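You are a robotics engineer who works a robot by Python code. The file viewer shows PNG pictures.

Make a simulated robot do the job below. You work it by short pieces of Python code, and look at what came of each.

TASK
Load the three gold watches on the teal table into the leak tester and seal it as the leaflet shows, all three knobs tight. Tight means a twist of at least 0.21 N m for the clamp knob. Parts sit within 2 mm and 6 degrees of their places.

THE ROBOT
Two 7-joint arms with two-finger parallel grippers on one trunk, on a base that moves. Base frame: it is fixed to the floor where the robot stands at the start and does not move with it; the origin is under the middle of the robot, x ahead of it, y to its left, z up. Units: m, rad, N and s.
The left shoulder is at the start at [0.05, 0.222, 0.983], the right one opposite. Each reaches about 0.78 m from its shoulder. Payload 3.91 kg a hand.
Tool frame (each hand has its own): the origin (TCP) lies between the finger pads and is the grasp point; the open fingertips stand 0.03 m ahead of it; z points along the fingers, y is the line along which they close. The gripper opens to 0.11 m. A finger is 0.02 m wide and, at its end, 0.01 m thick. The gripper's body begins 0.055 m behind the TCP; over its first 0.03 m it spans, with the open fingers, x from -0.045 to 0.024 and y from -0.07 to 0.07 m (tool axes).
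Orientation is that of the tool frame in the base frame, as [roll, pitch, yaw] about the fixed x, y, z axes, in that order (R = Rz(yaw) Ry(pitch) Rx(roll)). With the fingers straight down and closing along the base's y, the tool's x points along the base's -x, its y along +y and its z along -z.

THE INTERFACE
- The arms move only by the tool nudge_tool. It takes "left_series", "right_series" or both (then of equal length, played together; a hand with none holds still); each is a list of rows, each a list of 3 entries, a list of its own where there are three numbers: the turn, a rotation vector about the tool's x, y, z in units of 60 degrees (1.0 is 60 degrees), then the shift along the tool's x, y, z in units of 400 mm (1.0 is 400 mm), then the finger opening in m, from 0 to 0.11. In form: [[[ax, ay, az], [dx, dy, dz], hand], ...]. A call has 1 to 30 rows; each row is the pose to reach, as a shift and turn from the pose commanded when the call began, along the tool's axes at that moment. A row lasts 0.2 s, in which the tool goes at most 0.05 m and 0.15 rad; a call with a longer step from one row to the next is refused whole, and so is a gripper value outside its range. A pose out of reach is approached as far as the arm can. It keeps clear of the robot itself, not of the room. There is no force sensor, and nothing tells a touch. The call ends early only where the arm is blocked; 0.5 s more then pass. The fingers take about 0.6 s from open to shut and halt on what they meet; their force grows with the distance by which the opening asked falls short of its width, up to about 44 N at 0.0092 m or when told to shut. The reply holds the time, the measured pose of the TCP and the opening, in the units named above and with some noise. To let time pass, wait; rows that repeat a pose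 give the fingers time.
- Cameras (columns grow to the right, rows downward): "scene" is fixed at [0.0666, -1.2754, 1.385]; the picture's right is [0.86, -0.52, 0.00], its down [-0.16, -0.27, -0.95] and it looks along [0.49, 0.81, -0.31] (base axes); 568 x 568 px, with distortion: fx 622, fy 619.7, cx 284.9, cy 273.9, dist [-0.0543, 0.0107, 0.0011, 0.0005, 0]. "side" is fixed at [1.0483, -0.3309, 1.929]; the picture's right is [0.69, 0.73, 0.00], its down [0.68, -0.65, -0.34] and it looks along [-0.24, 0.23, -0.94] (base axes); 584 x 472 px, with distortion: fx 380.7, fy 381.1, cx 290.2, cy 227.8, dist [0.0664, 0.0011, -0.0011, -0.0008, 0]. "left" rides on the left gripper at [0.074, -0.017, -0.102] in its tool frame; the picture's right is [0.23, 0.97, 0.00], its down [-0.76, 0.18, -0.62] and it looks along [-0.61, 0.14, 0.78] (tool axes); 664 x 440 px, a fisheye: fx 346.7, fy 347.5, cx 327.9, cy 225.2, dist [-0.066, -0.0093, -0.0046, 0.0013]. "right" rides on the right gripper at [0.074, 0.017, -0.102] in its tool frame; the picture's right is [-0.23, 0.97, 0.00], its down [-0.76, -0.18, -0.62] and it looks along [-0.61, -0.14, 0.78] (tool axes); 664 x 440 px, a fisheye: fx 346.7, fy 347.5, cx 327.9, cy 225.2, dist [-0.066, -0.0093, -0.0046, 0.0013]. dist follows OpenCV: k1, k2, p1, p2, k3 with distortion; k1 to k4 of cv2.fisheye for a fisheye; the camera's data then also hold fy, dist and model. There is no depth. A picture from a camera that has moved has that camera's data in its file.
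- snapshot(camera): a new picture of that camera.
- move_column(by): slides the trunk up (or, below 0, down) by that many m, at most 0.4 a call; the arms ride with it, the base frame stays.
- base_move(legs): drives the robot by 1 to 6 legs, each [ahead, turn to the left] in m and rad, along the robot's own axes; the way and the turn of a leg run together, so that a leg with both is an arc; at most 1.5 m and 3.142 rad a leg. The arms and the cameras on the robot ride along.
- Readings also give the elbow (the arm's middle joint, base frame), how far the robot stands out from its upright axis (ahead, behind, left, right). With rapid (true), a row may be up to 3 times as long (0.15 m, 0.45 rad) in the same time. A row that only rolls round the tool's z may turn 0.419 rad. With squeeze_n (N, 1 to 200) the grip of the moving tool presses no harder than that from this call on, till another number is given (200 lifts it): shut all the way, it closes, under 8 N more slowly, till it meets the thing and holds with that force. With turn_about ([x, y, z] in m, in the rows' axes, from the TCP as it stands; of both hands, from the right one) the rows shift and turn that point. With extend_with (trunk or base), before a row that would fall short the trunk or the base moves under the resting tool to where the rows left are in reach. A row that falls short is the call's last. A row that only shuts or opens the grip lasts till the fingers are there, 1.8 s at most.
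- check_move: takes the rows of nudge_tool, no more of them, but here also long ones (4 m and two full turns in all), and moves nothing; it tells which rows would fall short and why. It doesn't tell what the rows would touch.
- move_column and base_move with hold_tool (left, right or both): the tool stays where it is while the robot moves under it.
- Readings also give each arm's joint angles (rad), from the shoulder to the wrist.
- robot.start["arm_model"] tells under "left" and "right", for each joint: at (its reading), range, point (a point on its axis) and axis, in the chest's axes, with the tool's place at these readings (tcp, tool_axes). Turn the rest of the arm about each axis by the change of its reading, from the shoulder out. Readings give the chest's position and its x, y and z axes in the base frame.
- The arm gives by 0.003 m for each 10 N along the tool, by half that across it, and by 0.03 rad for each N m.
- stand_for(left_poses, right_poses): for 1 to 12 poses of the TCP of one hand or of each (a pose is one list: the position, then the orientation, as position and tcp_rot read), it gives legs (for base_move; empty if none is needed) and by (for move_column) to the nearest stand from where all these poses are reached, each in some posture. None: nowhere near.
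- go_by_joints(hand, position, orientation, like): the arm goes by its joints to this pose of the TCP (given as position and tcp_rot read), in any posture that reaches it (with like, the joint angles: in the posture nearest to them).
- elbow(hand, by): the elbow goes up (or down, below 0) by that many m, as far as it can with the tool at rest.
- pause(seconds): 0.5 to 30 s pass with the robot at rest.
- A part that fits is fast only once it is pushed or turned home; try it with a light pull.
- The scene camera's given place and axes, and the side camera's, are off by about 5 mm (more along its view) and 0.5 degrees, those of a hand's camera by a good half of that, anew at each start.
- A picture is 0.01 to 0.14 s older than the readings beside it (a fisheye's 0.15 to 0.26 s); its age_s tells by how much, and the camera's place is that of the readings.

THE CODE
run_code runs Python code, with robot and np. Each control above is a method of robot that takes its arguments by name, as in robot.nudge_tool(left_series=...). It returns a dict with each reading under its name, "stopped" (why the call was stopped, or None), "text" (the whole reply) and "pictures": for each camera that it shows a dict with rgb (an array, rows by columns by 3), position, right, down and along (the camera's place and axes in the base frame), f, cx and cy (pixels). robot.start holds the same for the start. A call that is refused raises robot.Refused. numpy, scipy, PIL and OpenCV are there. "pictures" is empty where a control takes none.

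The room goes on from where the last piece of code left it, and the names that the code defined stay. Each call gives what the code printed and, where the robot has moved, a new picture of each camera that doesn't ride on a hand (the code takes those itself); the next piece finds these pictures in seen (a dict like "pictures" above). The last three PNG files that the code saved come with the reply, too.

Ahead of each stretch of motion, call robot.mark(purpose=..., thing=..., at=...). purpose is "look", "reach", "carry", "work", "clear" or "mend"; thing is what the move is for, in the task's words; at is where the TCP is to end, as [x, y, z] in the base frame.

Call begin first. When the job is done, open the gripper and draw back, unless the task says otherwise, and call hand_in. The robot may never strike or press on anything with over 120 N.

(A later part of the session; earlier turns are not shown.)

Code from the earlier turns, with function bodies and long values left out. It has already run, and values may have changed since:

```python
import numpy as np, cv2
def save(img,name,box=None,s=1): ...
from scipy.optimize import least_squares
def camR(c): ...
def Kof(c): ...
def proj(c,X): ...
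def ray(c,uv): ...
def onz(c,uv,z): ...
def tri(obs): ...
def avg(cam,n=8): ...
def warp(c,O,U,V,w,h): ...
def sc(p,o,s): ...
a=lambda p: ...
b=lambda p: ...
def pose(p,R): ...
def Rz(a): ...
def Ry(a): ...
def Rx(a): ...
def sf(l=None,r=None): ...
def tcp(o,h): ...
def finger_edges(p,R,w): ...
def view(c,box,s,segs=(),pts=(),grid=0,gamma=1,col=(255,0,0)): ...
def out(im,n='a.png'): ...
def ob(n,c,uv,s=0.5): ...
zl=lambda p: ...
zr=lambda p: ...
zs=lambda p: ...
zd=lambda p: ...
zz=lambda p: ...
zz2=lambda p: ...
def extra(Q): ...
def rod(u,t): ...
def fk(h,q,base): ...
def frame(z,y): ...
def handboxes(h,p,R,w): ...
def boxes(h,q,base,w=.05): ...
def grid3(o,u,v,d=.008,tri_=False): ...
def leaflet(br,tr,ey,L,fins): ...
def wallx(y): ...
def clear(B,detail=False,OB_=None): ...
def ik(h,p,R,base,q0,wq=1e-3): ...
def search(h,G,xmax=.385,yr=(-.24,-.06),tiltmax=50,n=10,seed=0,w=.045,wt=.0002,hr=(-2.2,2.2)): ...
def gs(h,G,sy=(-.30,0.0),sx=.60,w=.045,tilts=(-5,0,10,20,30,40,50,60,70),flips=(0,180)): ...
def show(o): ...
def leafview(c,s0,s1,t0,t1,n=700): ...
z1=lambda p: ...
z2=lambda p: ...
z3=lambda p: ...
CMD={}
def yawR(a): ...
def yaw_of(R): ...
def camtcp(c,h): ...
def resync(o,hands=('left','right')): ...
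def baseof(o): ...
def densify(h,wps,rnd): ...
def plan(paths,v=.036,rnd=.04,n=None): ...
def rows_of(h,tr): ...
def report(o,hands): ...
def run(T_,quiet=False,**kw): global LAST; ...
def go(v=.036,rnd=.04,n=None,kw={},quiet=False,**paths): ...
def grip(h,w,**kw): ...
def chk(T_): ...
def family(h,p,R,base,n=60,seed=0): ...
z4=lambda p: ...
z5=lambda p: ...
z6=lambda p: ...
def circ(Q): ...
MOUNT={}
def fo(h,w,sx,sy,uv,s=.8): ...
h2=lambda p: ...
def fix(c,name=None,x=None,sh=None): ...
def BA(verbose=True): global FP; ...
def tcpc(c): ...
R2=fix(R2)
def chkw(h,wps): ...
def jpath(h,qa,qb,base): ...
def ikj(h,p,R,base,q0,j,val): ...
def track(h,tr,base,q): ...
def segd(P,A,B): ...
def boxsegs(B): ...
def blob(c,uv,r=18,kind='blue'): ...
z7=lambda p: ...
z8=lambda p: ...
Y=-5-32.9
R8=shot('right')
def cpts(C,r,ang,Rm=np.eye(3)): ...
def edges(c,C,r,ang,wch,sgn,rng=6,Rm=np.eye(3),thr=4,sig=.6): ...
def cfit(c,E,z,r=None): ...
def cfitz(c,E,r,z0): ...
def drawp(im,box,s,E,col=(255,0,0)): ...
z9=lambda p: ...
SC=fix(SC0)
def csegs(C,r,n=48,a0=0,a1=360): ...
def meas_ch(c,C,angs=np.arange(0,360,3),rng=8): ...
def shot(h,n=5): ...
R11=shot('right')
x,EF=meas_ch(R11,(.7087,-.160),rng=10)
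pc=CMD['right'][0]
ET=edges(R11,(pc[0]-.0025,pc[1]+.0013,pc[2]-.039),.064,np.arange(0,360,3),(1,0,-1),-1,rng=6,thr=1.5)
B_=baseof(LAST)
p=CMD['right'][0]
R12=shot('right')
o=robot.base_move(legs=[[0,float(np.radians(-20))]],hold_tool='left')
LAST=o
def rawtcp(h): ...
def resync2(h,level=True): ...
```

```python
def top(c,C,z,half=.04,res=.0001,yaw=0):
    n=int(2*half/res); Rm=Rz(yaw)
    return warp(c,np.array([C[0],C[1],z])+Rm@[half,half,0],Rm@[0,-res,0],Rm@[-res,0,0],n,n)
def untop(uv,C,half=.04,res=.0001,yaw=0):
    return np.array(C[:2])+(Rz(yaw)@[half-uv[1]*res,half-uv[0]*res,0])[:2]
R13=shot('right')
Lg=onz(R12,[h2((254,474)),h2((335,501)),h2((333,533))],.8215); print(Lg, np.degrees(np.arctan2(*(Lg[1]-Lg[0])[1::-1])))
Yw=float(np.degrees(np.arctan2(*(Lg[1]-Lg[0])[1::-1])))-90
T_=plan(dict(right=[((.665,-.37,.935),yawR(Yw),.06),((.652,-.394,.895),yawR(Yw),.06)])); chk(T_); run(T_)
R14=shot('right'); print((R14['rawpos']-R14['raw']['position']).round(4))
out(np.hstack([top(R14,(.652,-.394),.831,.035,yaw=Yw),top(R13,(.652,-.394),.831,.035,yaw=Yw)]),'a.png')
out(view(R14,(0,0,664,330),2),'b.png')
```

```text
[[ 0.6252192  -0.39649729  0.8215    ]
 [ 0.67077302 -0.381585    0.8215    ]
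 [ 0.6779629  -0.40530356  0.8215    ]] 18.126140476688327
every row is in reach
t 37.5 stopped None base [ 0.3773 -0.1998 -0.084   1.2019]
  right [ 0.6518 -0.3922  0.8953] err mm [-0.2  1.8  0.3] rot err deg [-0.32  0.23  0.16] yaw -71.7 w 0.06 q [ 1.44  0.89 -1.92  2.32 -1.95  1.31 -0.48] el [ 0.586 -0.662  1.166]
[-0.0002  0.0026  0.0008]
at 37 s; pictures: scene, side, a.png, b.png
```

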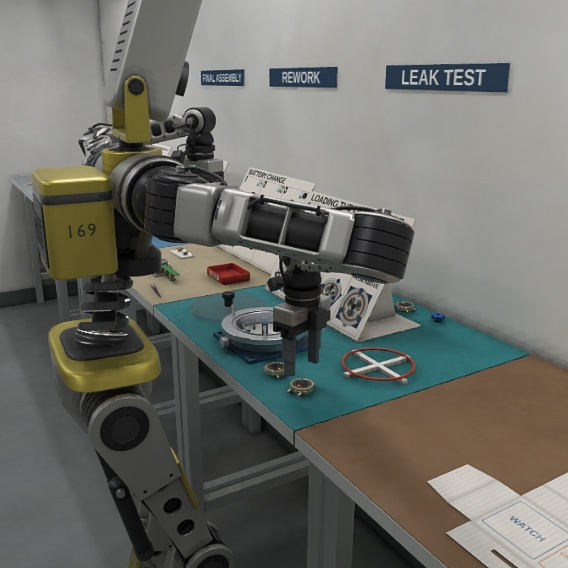

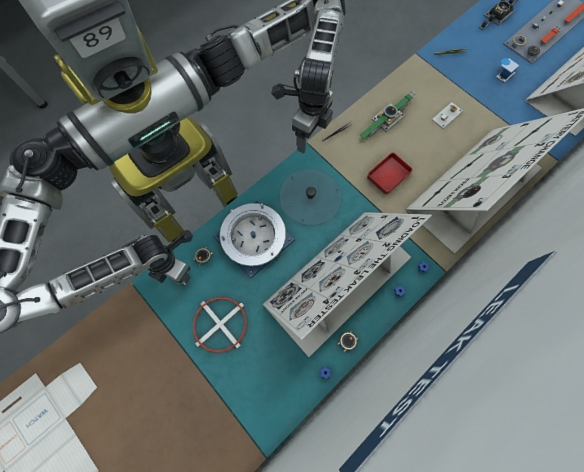

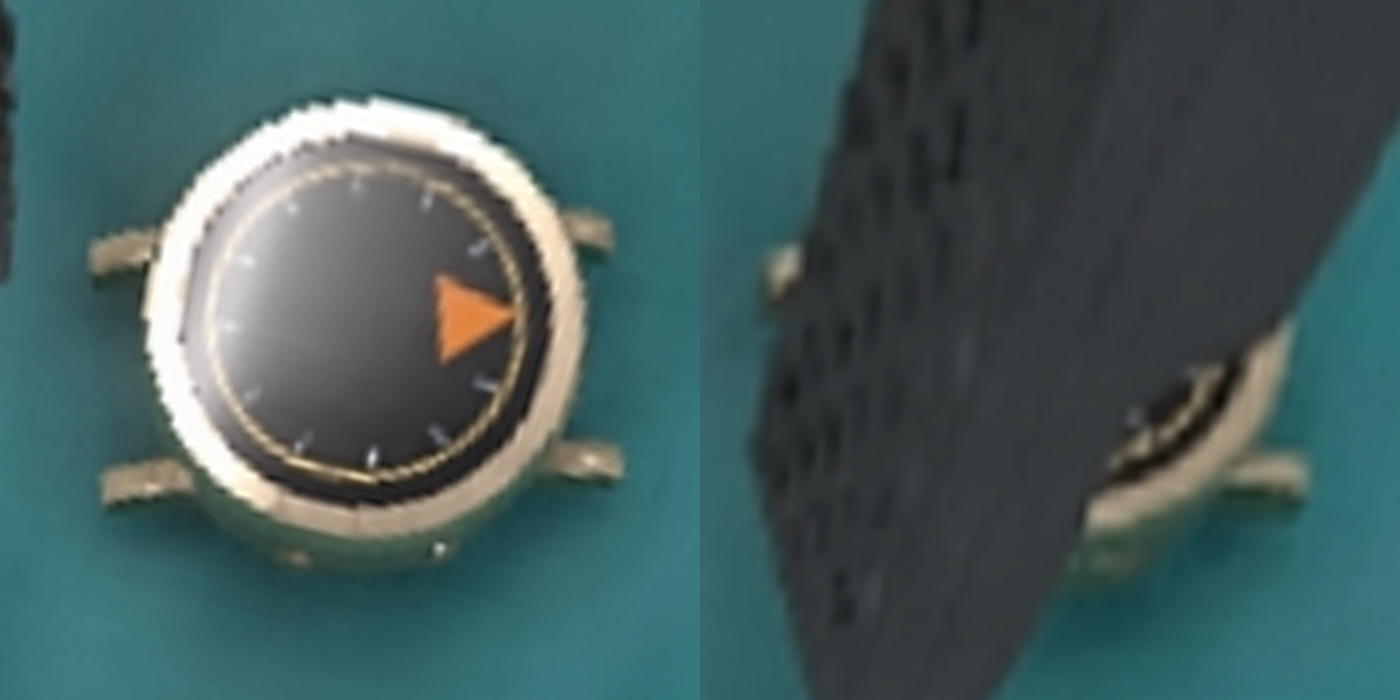

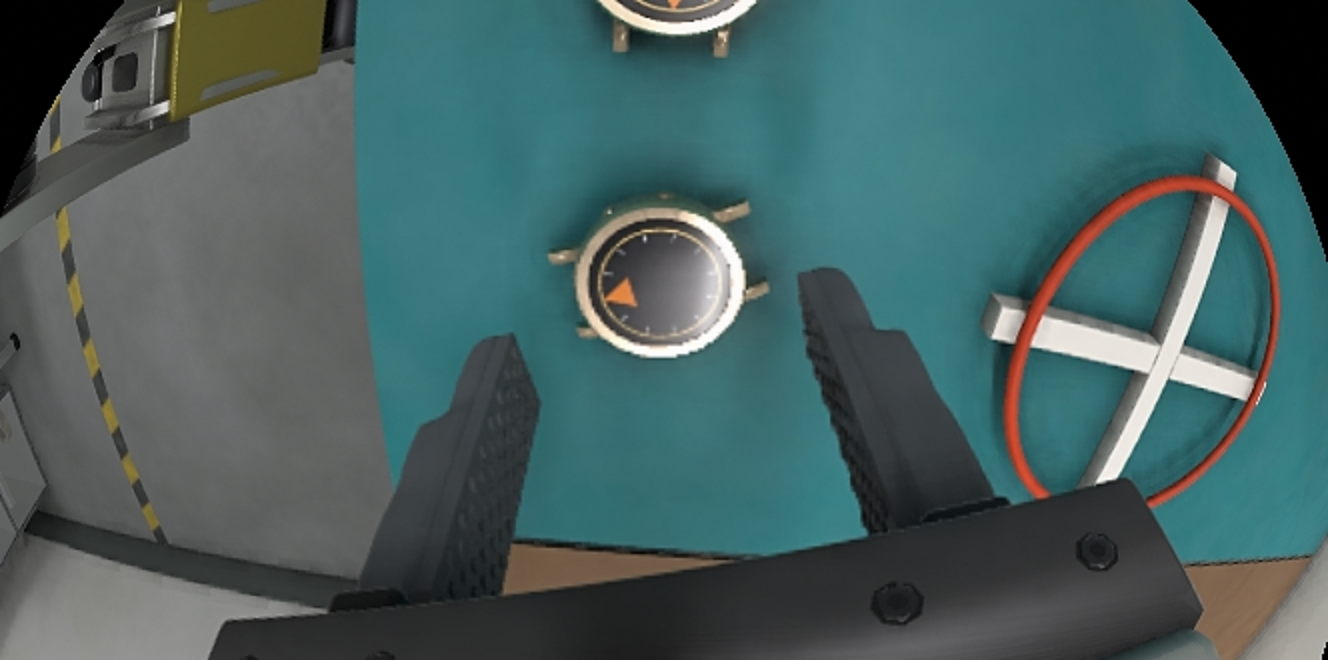

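```python
def meas_w(c,C,z,r=.0219,rng=5,angs=np.arange(0,360,4)):
    E=edges(c,(*C[:2],z),r,angs,(1,0,0),-1,rng=rng,thr=10); return E
C=untop((365,319),(.652,-.394),.035,yaw=Yw)
E14=meas_w(R14,C,.831); print(cfit(R14,E14,.831))
Yw+=3.0
x=cfit(R14,E14,.831)[0]
go(right=[((x[0],x[1],.875),yawR(Yw),.056),((x[0],x[1],.864),yawR(Yw),.056)],v=.015,rnd=.005)
R15=shot('right'); print((R15['rawpos']-R15['raw']['position']).round(4))
E15=meas_w(R15,x,.831)
for z in (.828,.830,.832,.834): print(z,cfit(R14,E14,z)[0].round(5),cfit(R15,E15,z)[0].round(5))
out(np.hstack([top(R15,x,.831,.035,yaw=Yw)]),'a.png')
out(drawp(view(R15,(200,80,480,280),5),(200,80),5,E15),'b.png')
```

```text
(array([ 0.65157942, -0.39738353,  0.02179741]), np.float64(0.08), 90)
t 38.8 stopped None base [ 0.3776 -0.1999 -0.084   1.2048]
  right [ 0.6515 -0.396   0.8654] err mm [-0.1  1.4  1.4] rot err deg [-0.11  0.12  0.03] yaw -68.8 w 0.0559 q [ 1.38  0.87 -1.98  2.26 -2.04  1.24 -0.54] el [ 0.588 -0.656  1.157]
[-0.0003  0.0005  0.    ]
0.828 [ 0.65171 -0.39881  0.0222 ] [ 0.65178 -0.39739  0.02209]
0.83 [ 0.65162 -0.39786  0.02193] [ 0.65161 -0.3963   0.02176]
0.832 [ 0.65154 -0.39691  0.02166] [ 0.65144 -0.39522  0.02144]
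0.834 [ 0.65145 -0.39596  0.02139] [ 0.65128 -0.39413  0.02111]
at 39 s; pictures: scene, side, a.png, b.png
```

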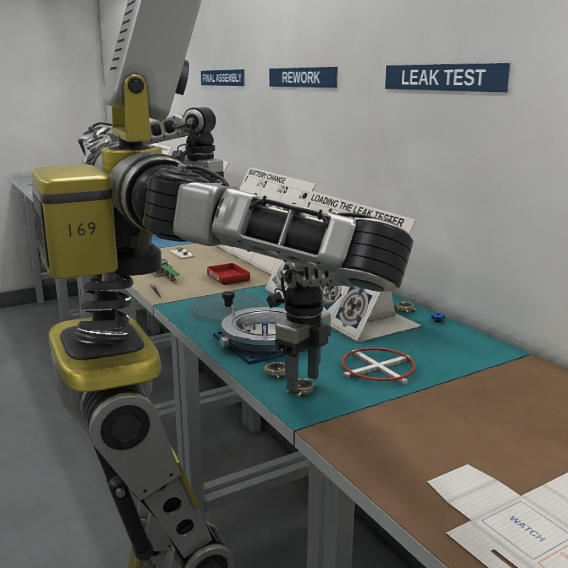

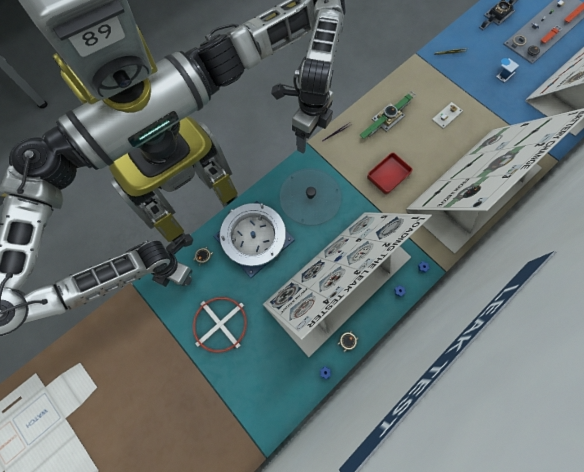

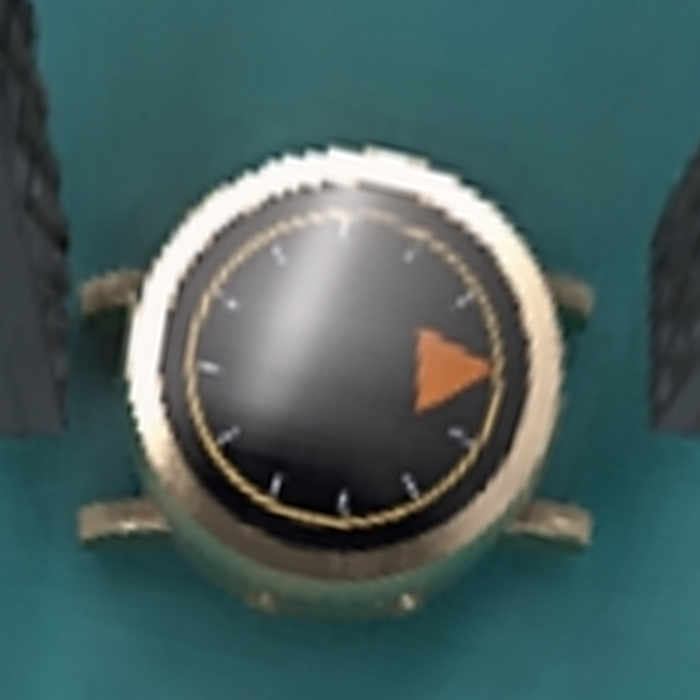

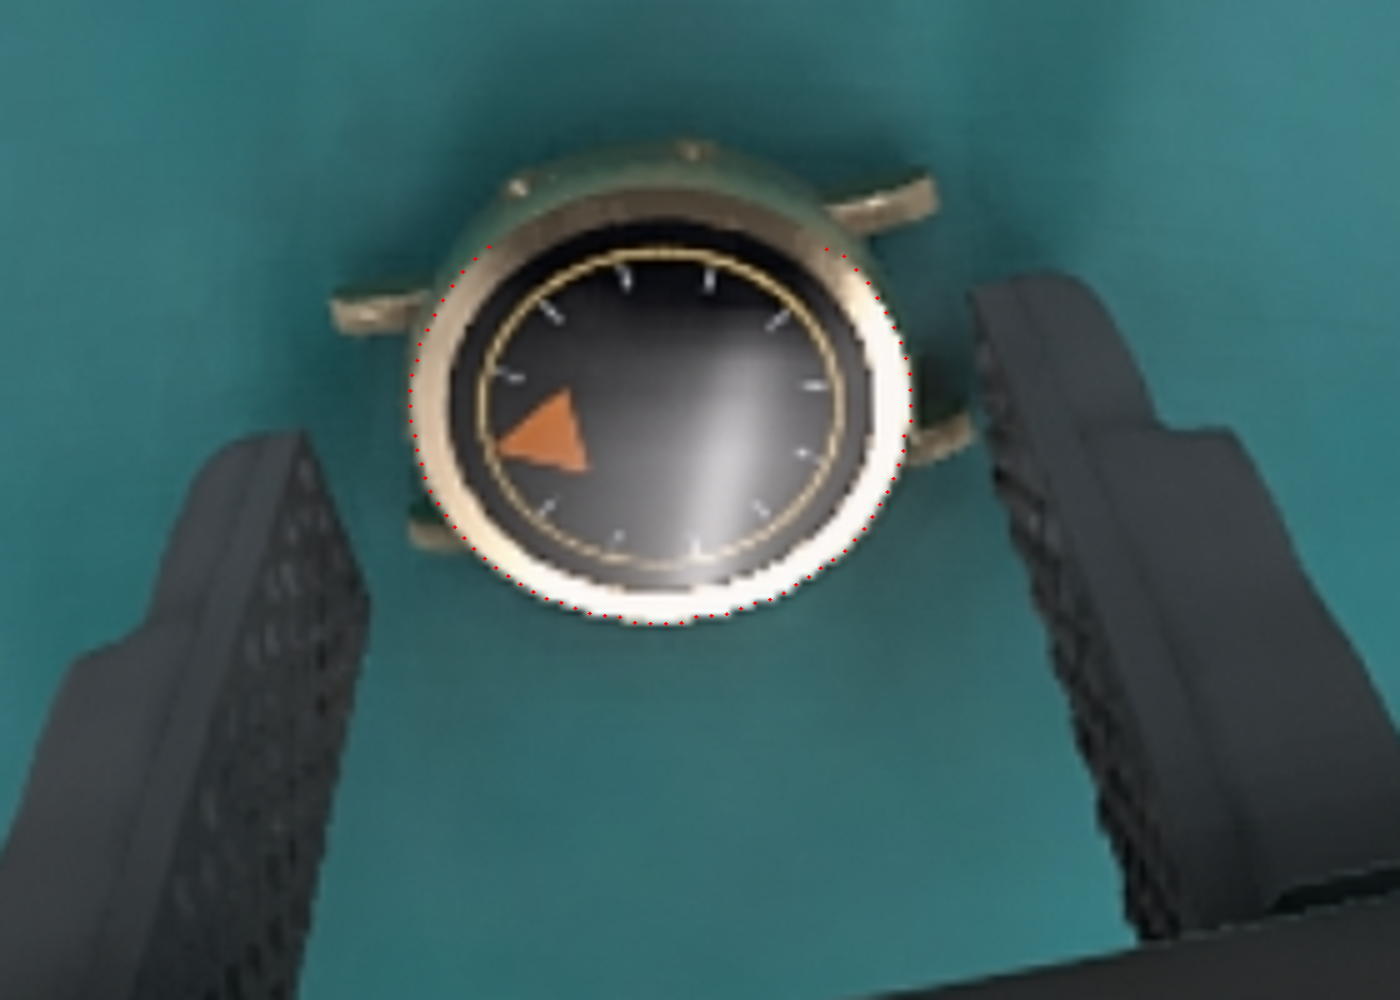

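```python
go(right=[((.6517,-.3965,.8545),yawR(Yw),.052)],n=3)
grip('right',0.0,squeeze_n=22)
R16=shot('right'); print((R16['rawpos']-R16['raw']['position']).round(4))
E16=meas_w(R16,CMD['right'][0],.8295,angs=np.r_[-50:50:3,130:230:3]+Yw)
print(cfit(R16,E16,.8295))
out(drawp(view(R16,(200,80,480,280),5),(200,80),5,E16),'b.png')
S_=fix(dict(avg('scene',6),name='scene')); out(view(S_,(265,350,335,410),12,finger_edges(*CMD['right'],.044),gamma=.8),'a.png')
```

```text
t 40.0 stopped None base [ 0.3772 -0.1997 -0.0841  1.2048]
  right [ 0.6522 -0.3958  0.8569] err mm [0.5 0.7 2.4] rot err deg [-0.04 -0.05 -0.09] yaw -69.0 w 0.0498 q [ 1.36  0.87 -1.98  2.24 -2.06  1.23 -0.53] el [ 0.59  -0.655  1.153]
t 40.5 stopped None base [ 0.3771 -0.1997 -0.0841  1.2048]
  right [ 0.6529 -0.3944  0.8581] err mm [1.2 2.1 3.6] rot err deg [-0.33 -0.09 -0.09] yaw -69.0 w 0.0441 q [ 1.36  0.86 -1.98  2.24 -2.06  1.23 -0.53] el [ 0.594 -0.656  1.151]
[0.     0.0017 0.0042]
(array([ 0.65122632, -0.39616959,  0.02160924]), np.float64(0.05), 46)
at 41 s; pictures: scene, side, b.png, a.png
```

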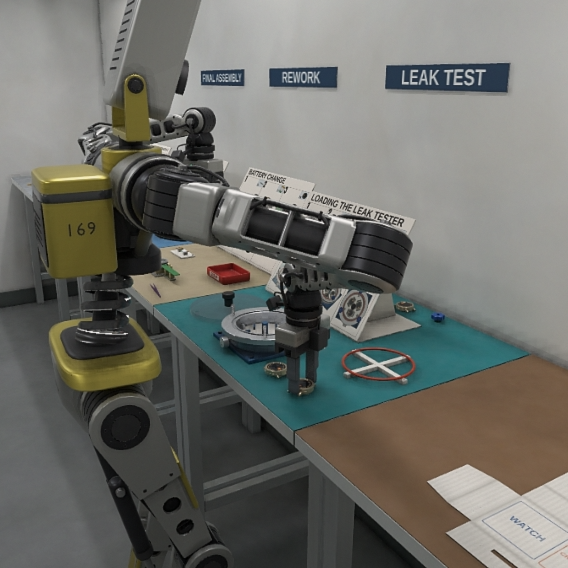

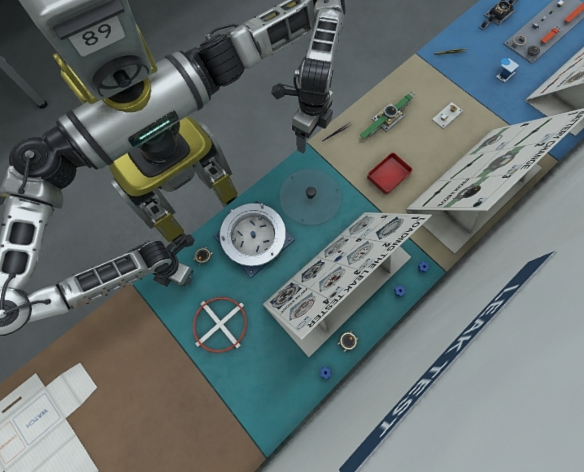

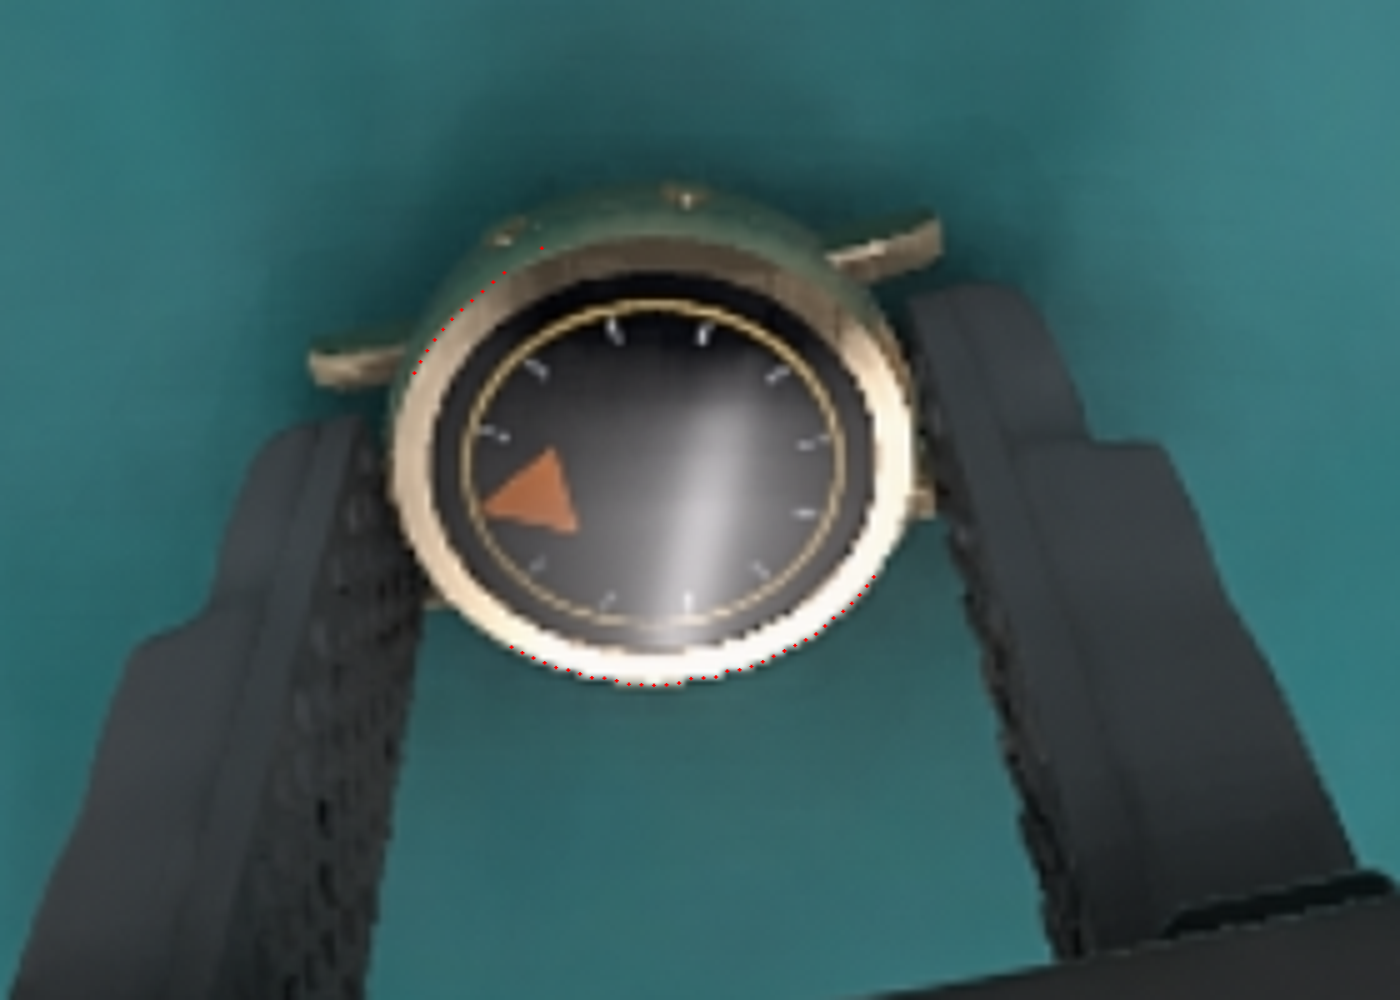

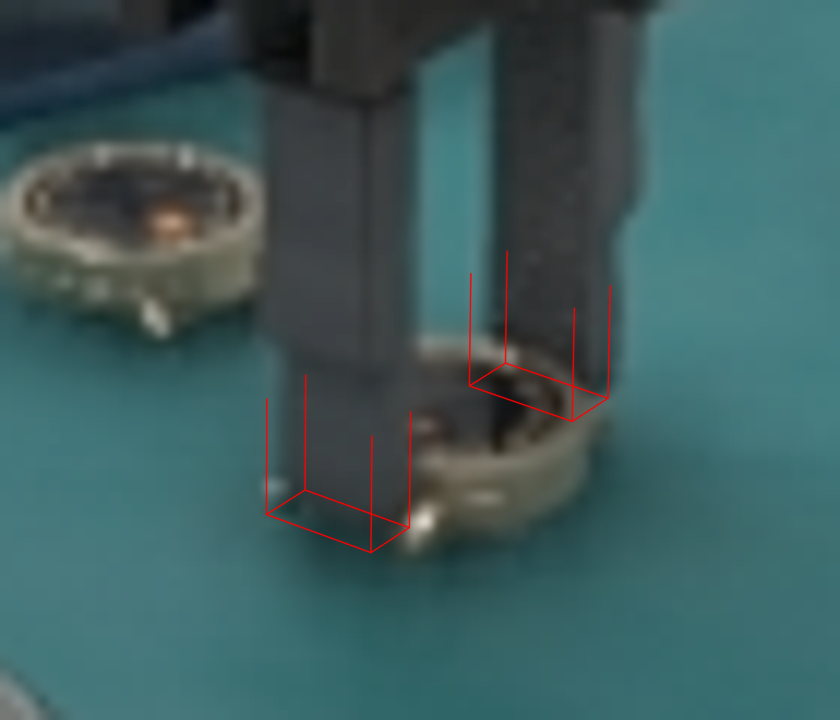

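```python
def nest(k,C=None):
    C=np.array(CHC if C is None else C); a_=np.radians(k+CHY); return C+.0342*np.array([np.cos(a_),np.sin(a_)])
CHC=np.array([.7088,-.1600]); CHY=-1.1
robot.mark(purpose='carry',thing='gold watch',at=[*map(float,nest(300)),.874])
p=CMD['right'][0]
go(right=[(p+[0,0,.03],yawR(Yw))],v=.015)
R17=shot('right'); print((R17['rawpos']-R17['raw']['position']).round(4))
def inhand(c,E,r):
    m=fix(MOUNT[c['name']],sh=np.zeros(6))
    def f(x):
        Q=onz(m,E,x[2]); return (np.hypot(Q[:,0]-x[0],Q[:,1]-x[1])-r)*1000
    s=least_squares(f,[0,0,.03],loss='cauchy',f_scale=.3); return s.x.round(5),np.median(np.abs(s.fun)).round(2)
E17=meas_w(R17,CMD['right'][0],CMD['right'][0][2]-.026,angs=np.r_[-75:75:3,105:255:3]+Yw)
print(inhand(R17,E17,.0218))
out(drawp(view(R17,(200,80,480,280),5),(200,80),5,E17),'b.png')
```

```text
t 41.9 stopped None base [ 0.3775 -0.1999 -0.084   1.2047]
  right [ 0.6514 -0.3962  0.8852] err mm [-0.3  0.3  0.7] rot err deg [-0.17  0.28 -0.09] yaw -69.0 w 0.0437 q [ 1.42  0.89 -1.94  2.29 -1.98  1.28 -0.54] el [ 0.587 -0.662  1.167]
[-0.0003  0.0016  0.0004]
(array([-0.00037, -0.00047,  0.02686]), np.float64(0.09))
at 42 s; pictures: scene, side, b.png
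```

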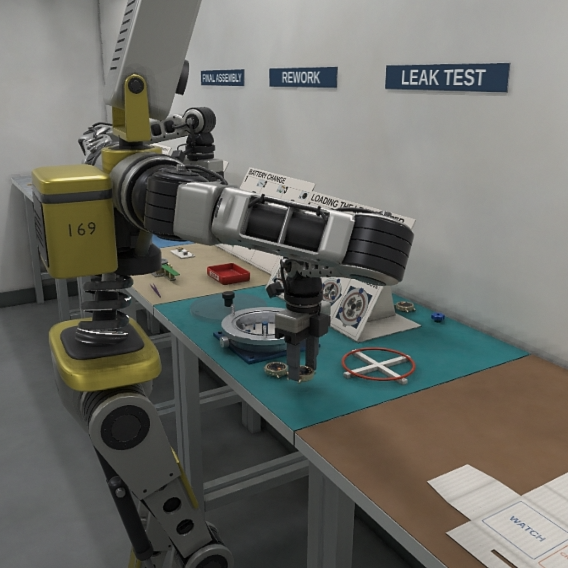

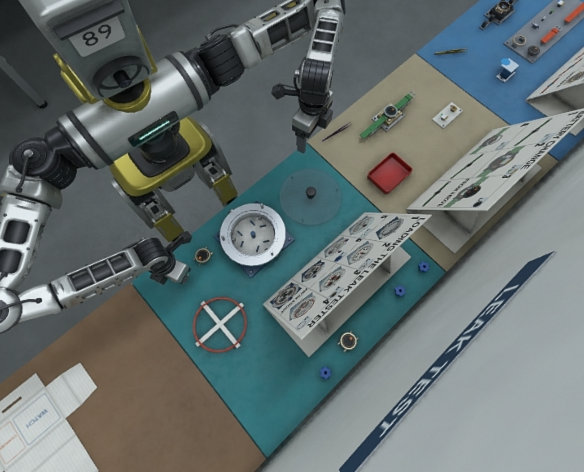

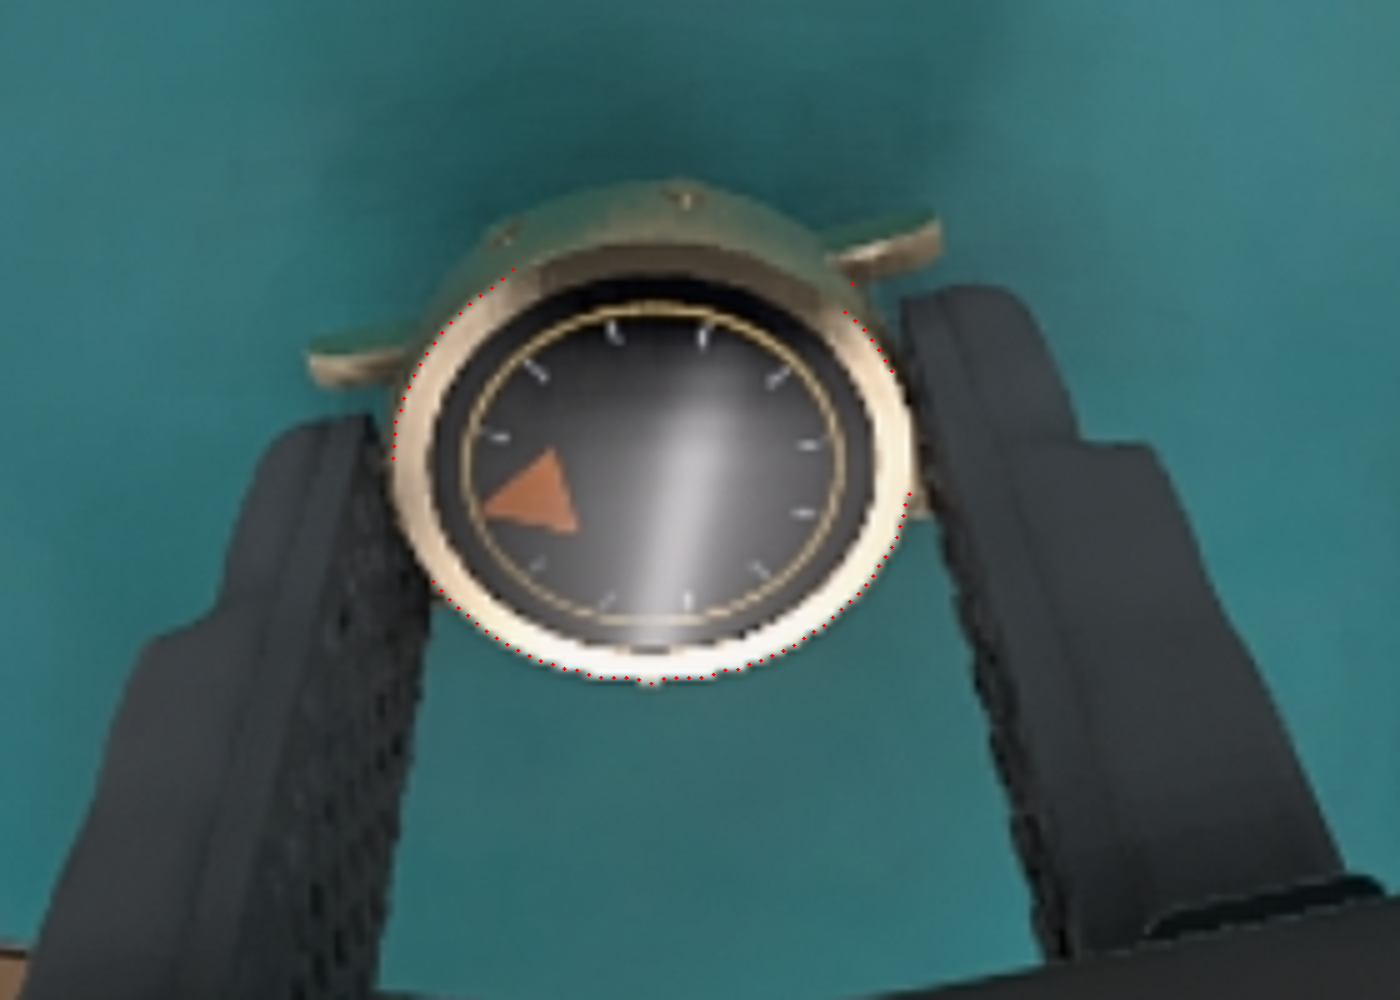

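```python
N=nest(300); Yn=300+CHY-360
T_=plan(dict(right=[((.655,-.39,.935),yawR(Yw)),((.70,-.27,.955),yawR(-64)),((*N,.95),yawR(Yn)),((*N,.908),yawR(Yn))]),v=.032,rnd=.025); chk(T_); run(T_)
R18=shot('right'); print((R18['rawpos']-R18['raw']['position']).round(4))
x,EF=meas_ch(R18,CHC,rng=10); print('flange',x)
out(drawp(view(R18,(60,0,620,300),2.5),(60,0),2.5,EF),'a.png')
out(top(R18,N,.837,.06,.0001,yaw=Yn),'b.png')
```

```text
every row is in reach
t 44.7 stopped None base [ 0.3784 -0.2001 -0.084   1.2004]
  right [ 0.726  -0.1877  0.9068] err mm [ 0.7  2.2 -1.2] rot err deg [-0.15  0.28  0.05] yaw -61.1 w 0.0437 q [ 1.45  0.13 -1.79  1.73 -1.73  1.36 -0.52] el [ 0.701 -0.47   1.161]
[ 0.0009 -0.0003 -0.0004]
flange (array([ 0.70829892, -0.16052265,  0.86369431]), np.float64(0.08), 67)
at 45 s; pictures: scene, side, a.png, b.png
```

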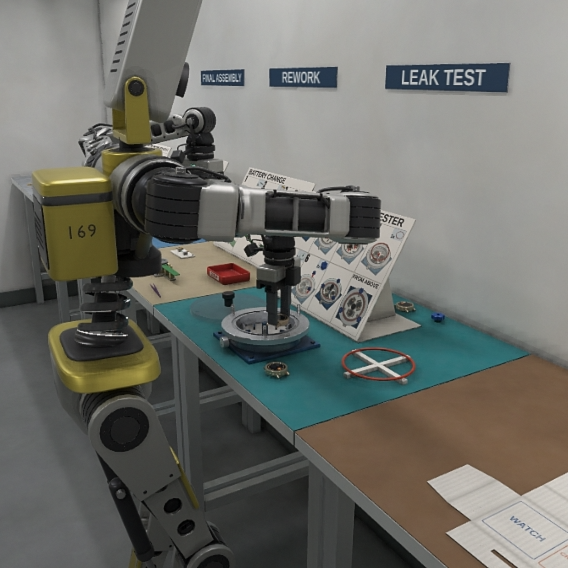

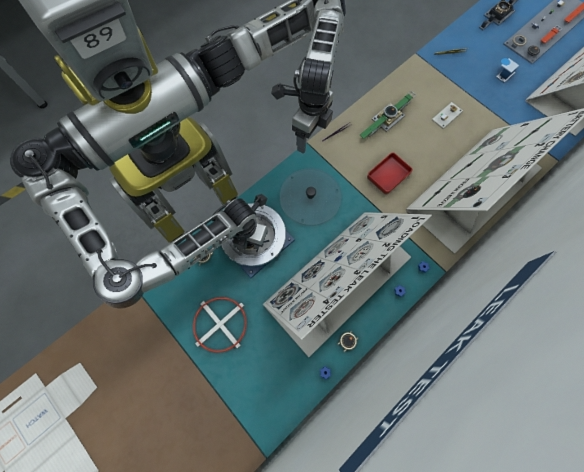

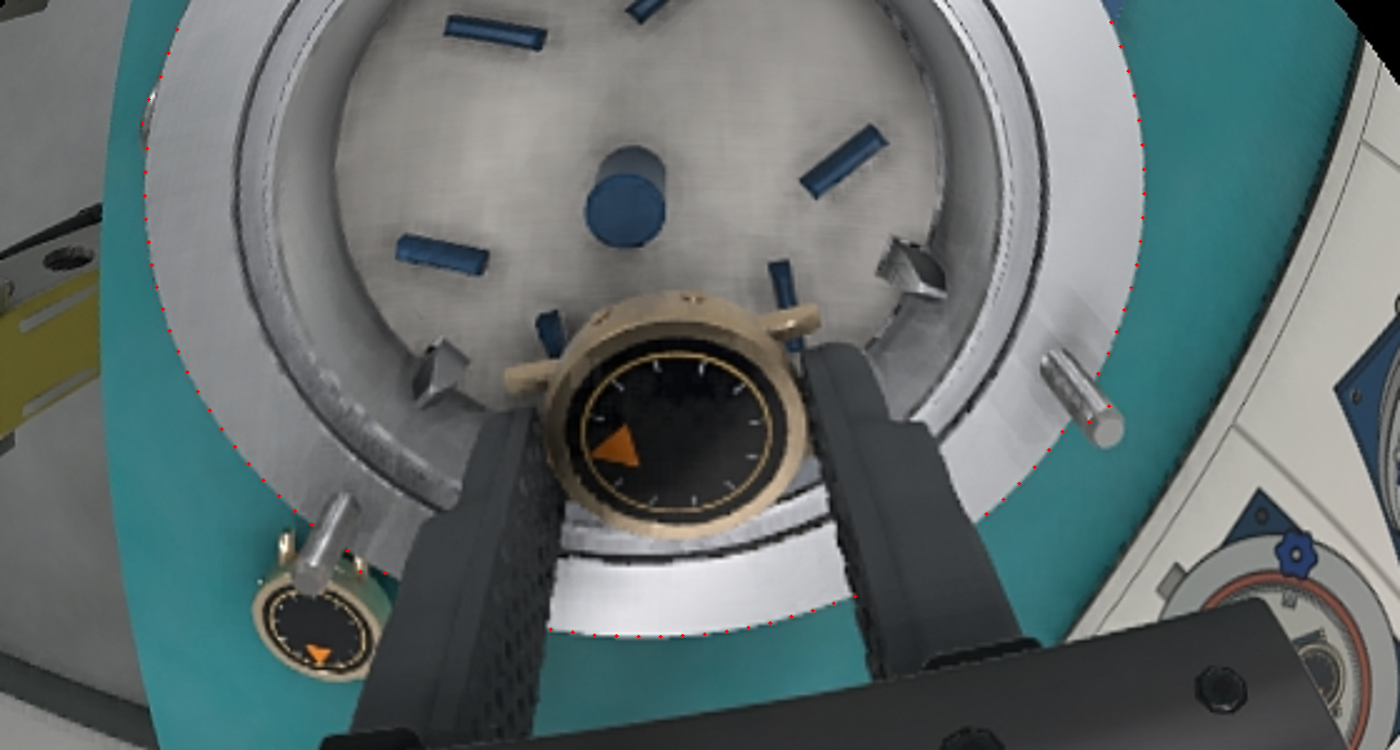

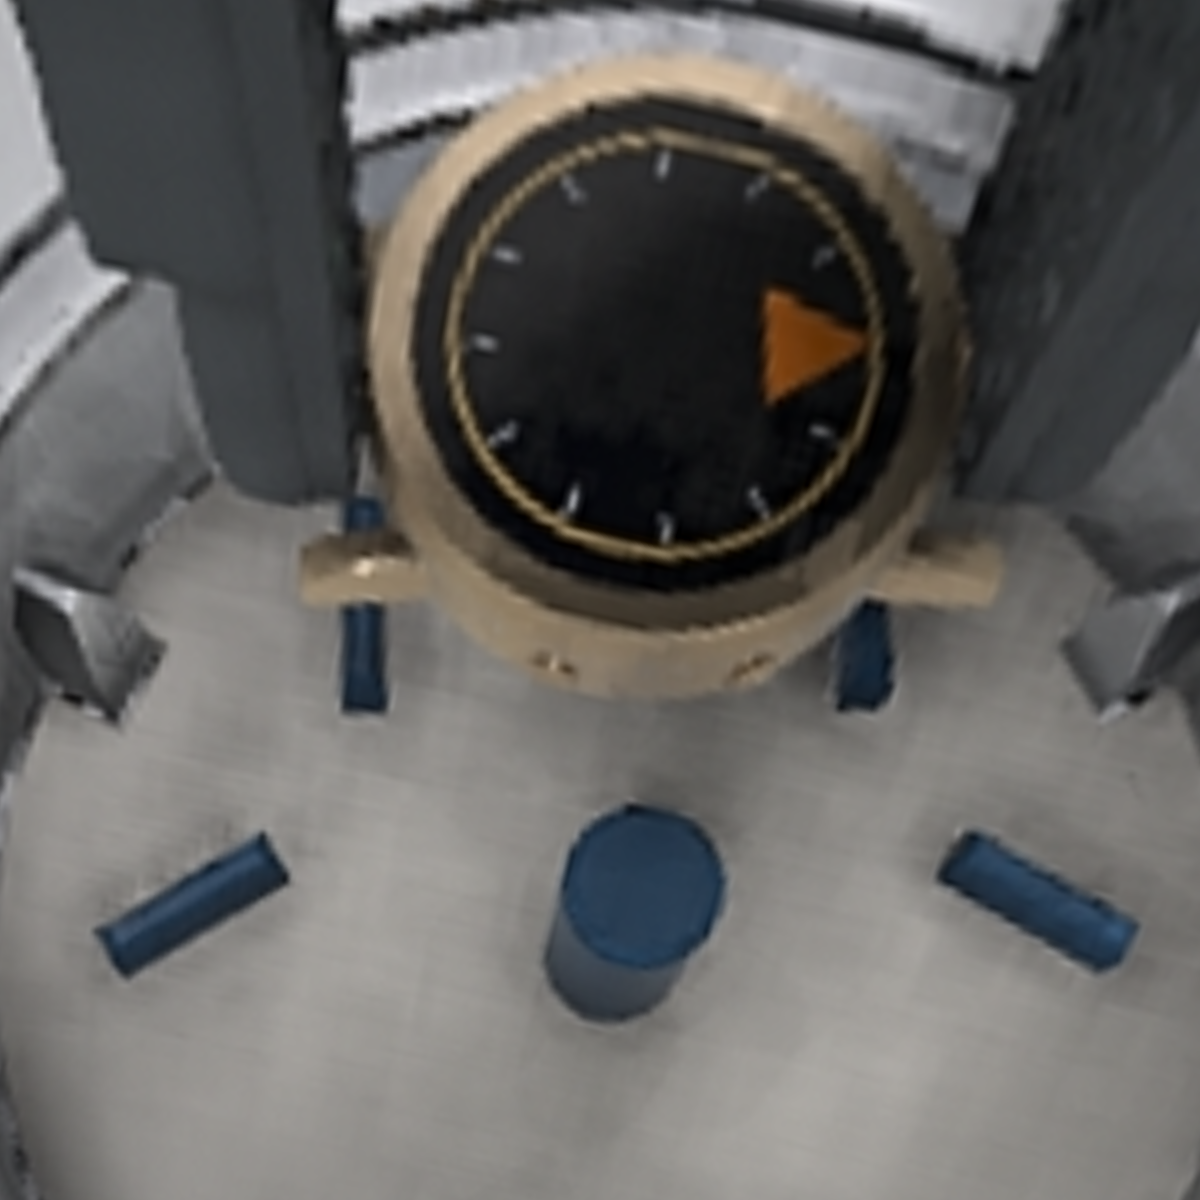

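```python
def tmove(h,d): return CMD[h][0]+CMD[h][1]@np.array(d,float)
p=tmove('right',[.0006,-.0008,0])
go(right=[((p[0],p[1],.90),yawR(Yn)),((p[0],p[1],.883),yawR(Yn))],v=.012,rnd=.004)
R19=shot('right'); print((R19['rawpos']-R19['raw']['position']).round(4))
x,EF=meas_ch(R19,CHC,rng=10); print('flange',x)
im=top(R19,CMD['right'][0],.833,.06,.0001,yaw=Yn)
for u in (350,600,850): cv2.line(im,(u,500),(u,1100),(255,0,0),1)
for v in (695,942): cv2.line(im,(300,v),(900,v),(255,0,0),1)
out(im,'b.png')
```

```text
t 46.0 stopped None base [ 0.3784 -0.2001 -0.084   1.2003]
  right [ 0.7231 -0.1885  0.8818] err mm [-1.2  1.3 -1.2] rot err deg [-0.15  0.28  0.05] yaw -61.1 w 0.0437 q [ 1.4   0.12 -1.83  1.7  -1.77  1.33 -0.52] el [ 0.7   -0.465  1.146]
[-0.0017  0.0035 -0.0009]
flange (array([ 0.70938125, -0.16166332,  0.86413371]), np.float64(0.1), 62)
at 46 s; pictures: scene, side, b.png
```

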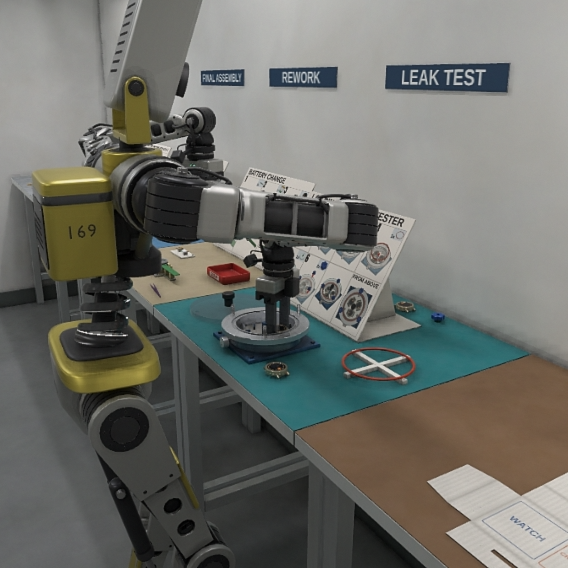

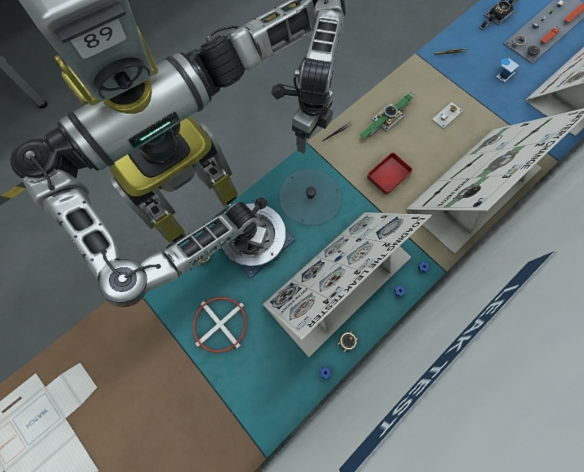

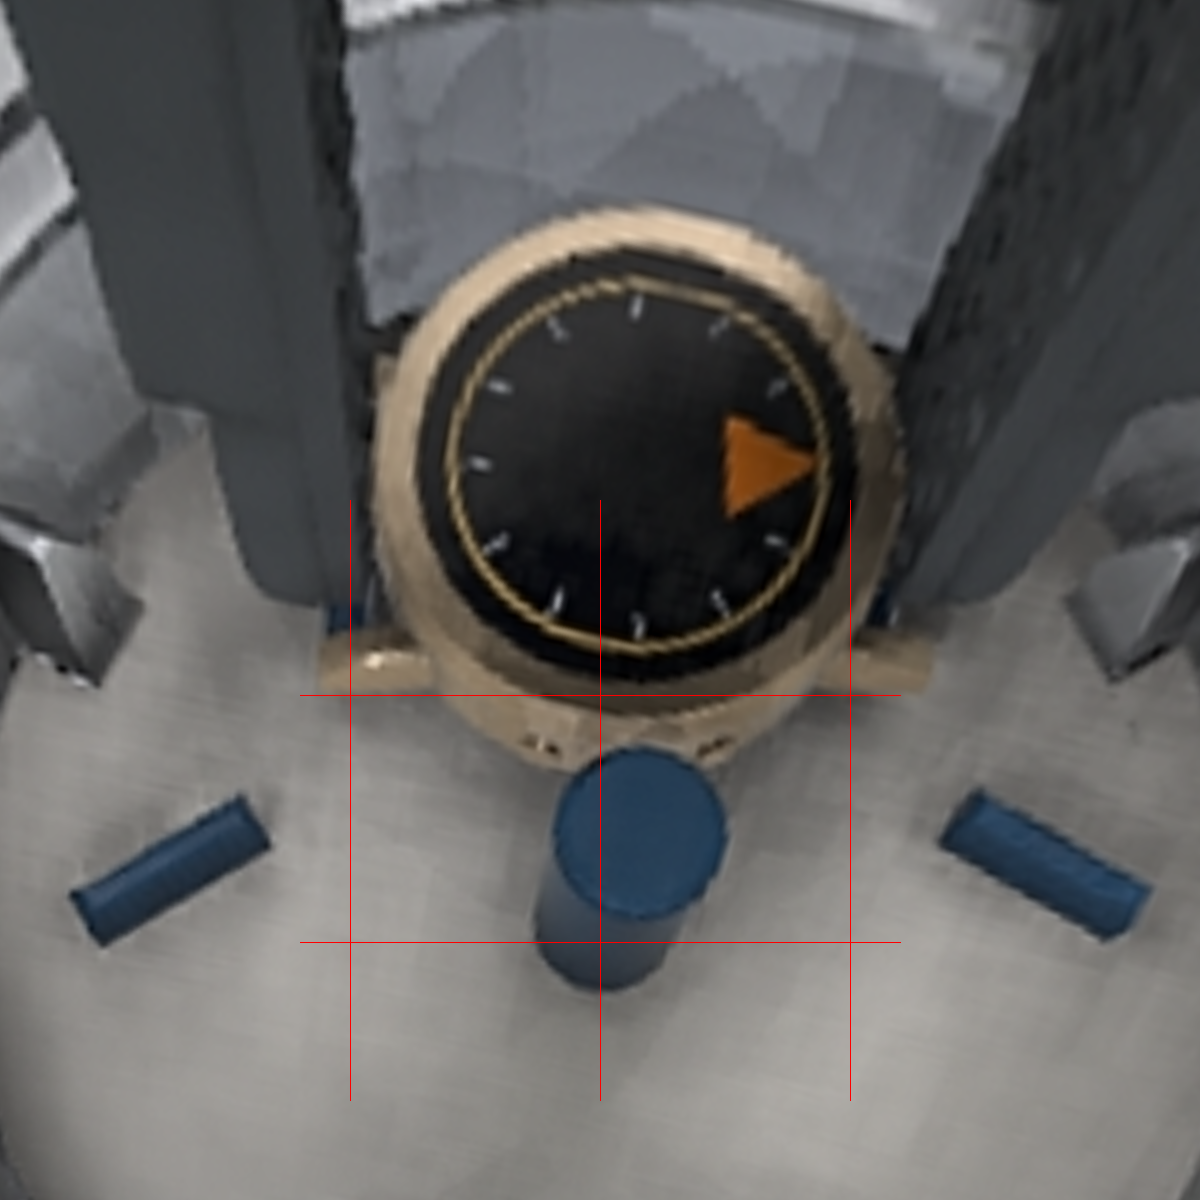

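```python
p=tmove('right',[-.0015,0,0])
go(right=[((p[0],p[1],.881),yawR(Yn)),((p[0],p[1],.8725),yawR(Yn))],v=.004,rnd=.001)
R20=shot('right'); print((R20['rawpos']-R20['raw']['position']).round(4))
x,EF=meas_ch(R20,CHC,rng=10); print('flange',x)
def nestview(c,yaw,z=.833):
    im=top(c,CMD['right'][0],z,.06,.0001,yaw=yaw)
    for u in (350,600,850): cv2.line(im,(u,500),(u,1100),(255,0,0),1)
    for v in (695,942): cv2.line(im,(300,v),(900,v),(255,0,0),1)
    return im
out(nestview(R20,Yn,.833+x[0][2]-.864),'b.png')
```

```text
t 47.2 stopped None base [ 0.3782 -0.2004 -0.0841  1.2009]
  right [ 0.7244 -0.189   0.8757] err mm [-0.7  2.1  3.2] rot err deg [-0.28  0.15 -0.01] yaw -61.1 w 0.0437 q [ 1.4   0.12 -1.84  1.7  -1.78  1.32 -0.53] el [ 0.699 -0.466  1.141]
[0.0001 0.0009 0.0042]
flange (array([ 0.70907413, -0.16067268,  0.86129704]), np.float64(0.08), 56)
at 47 s; pictures: scene, side, b.png
```

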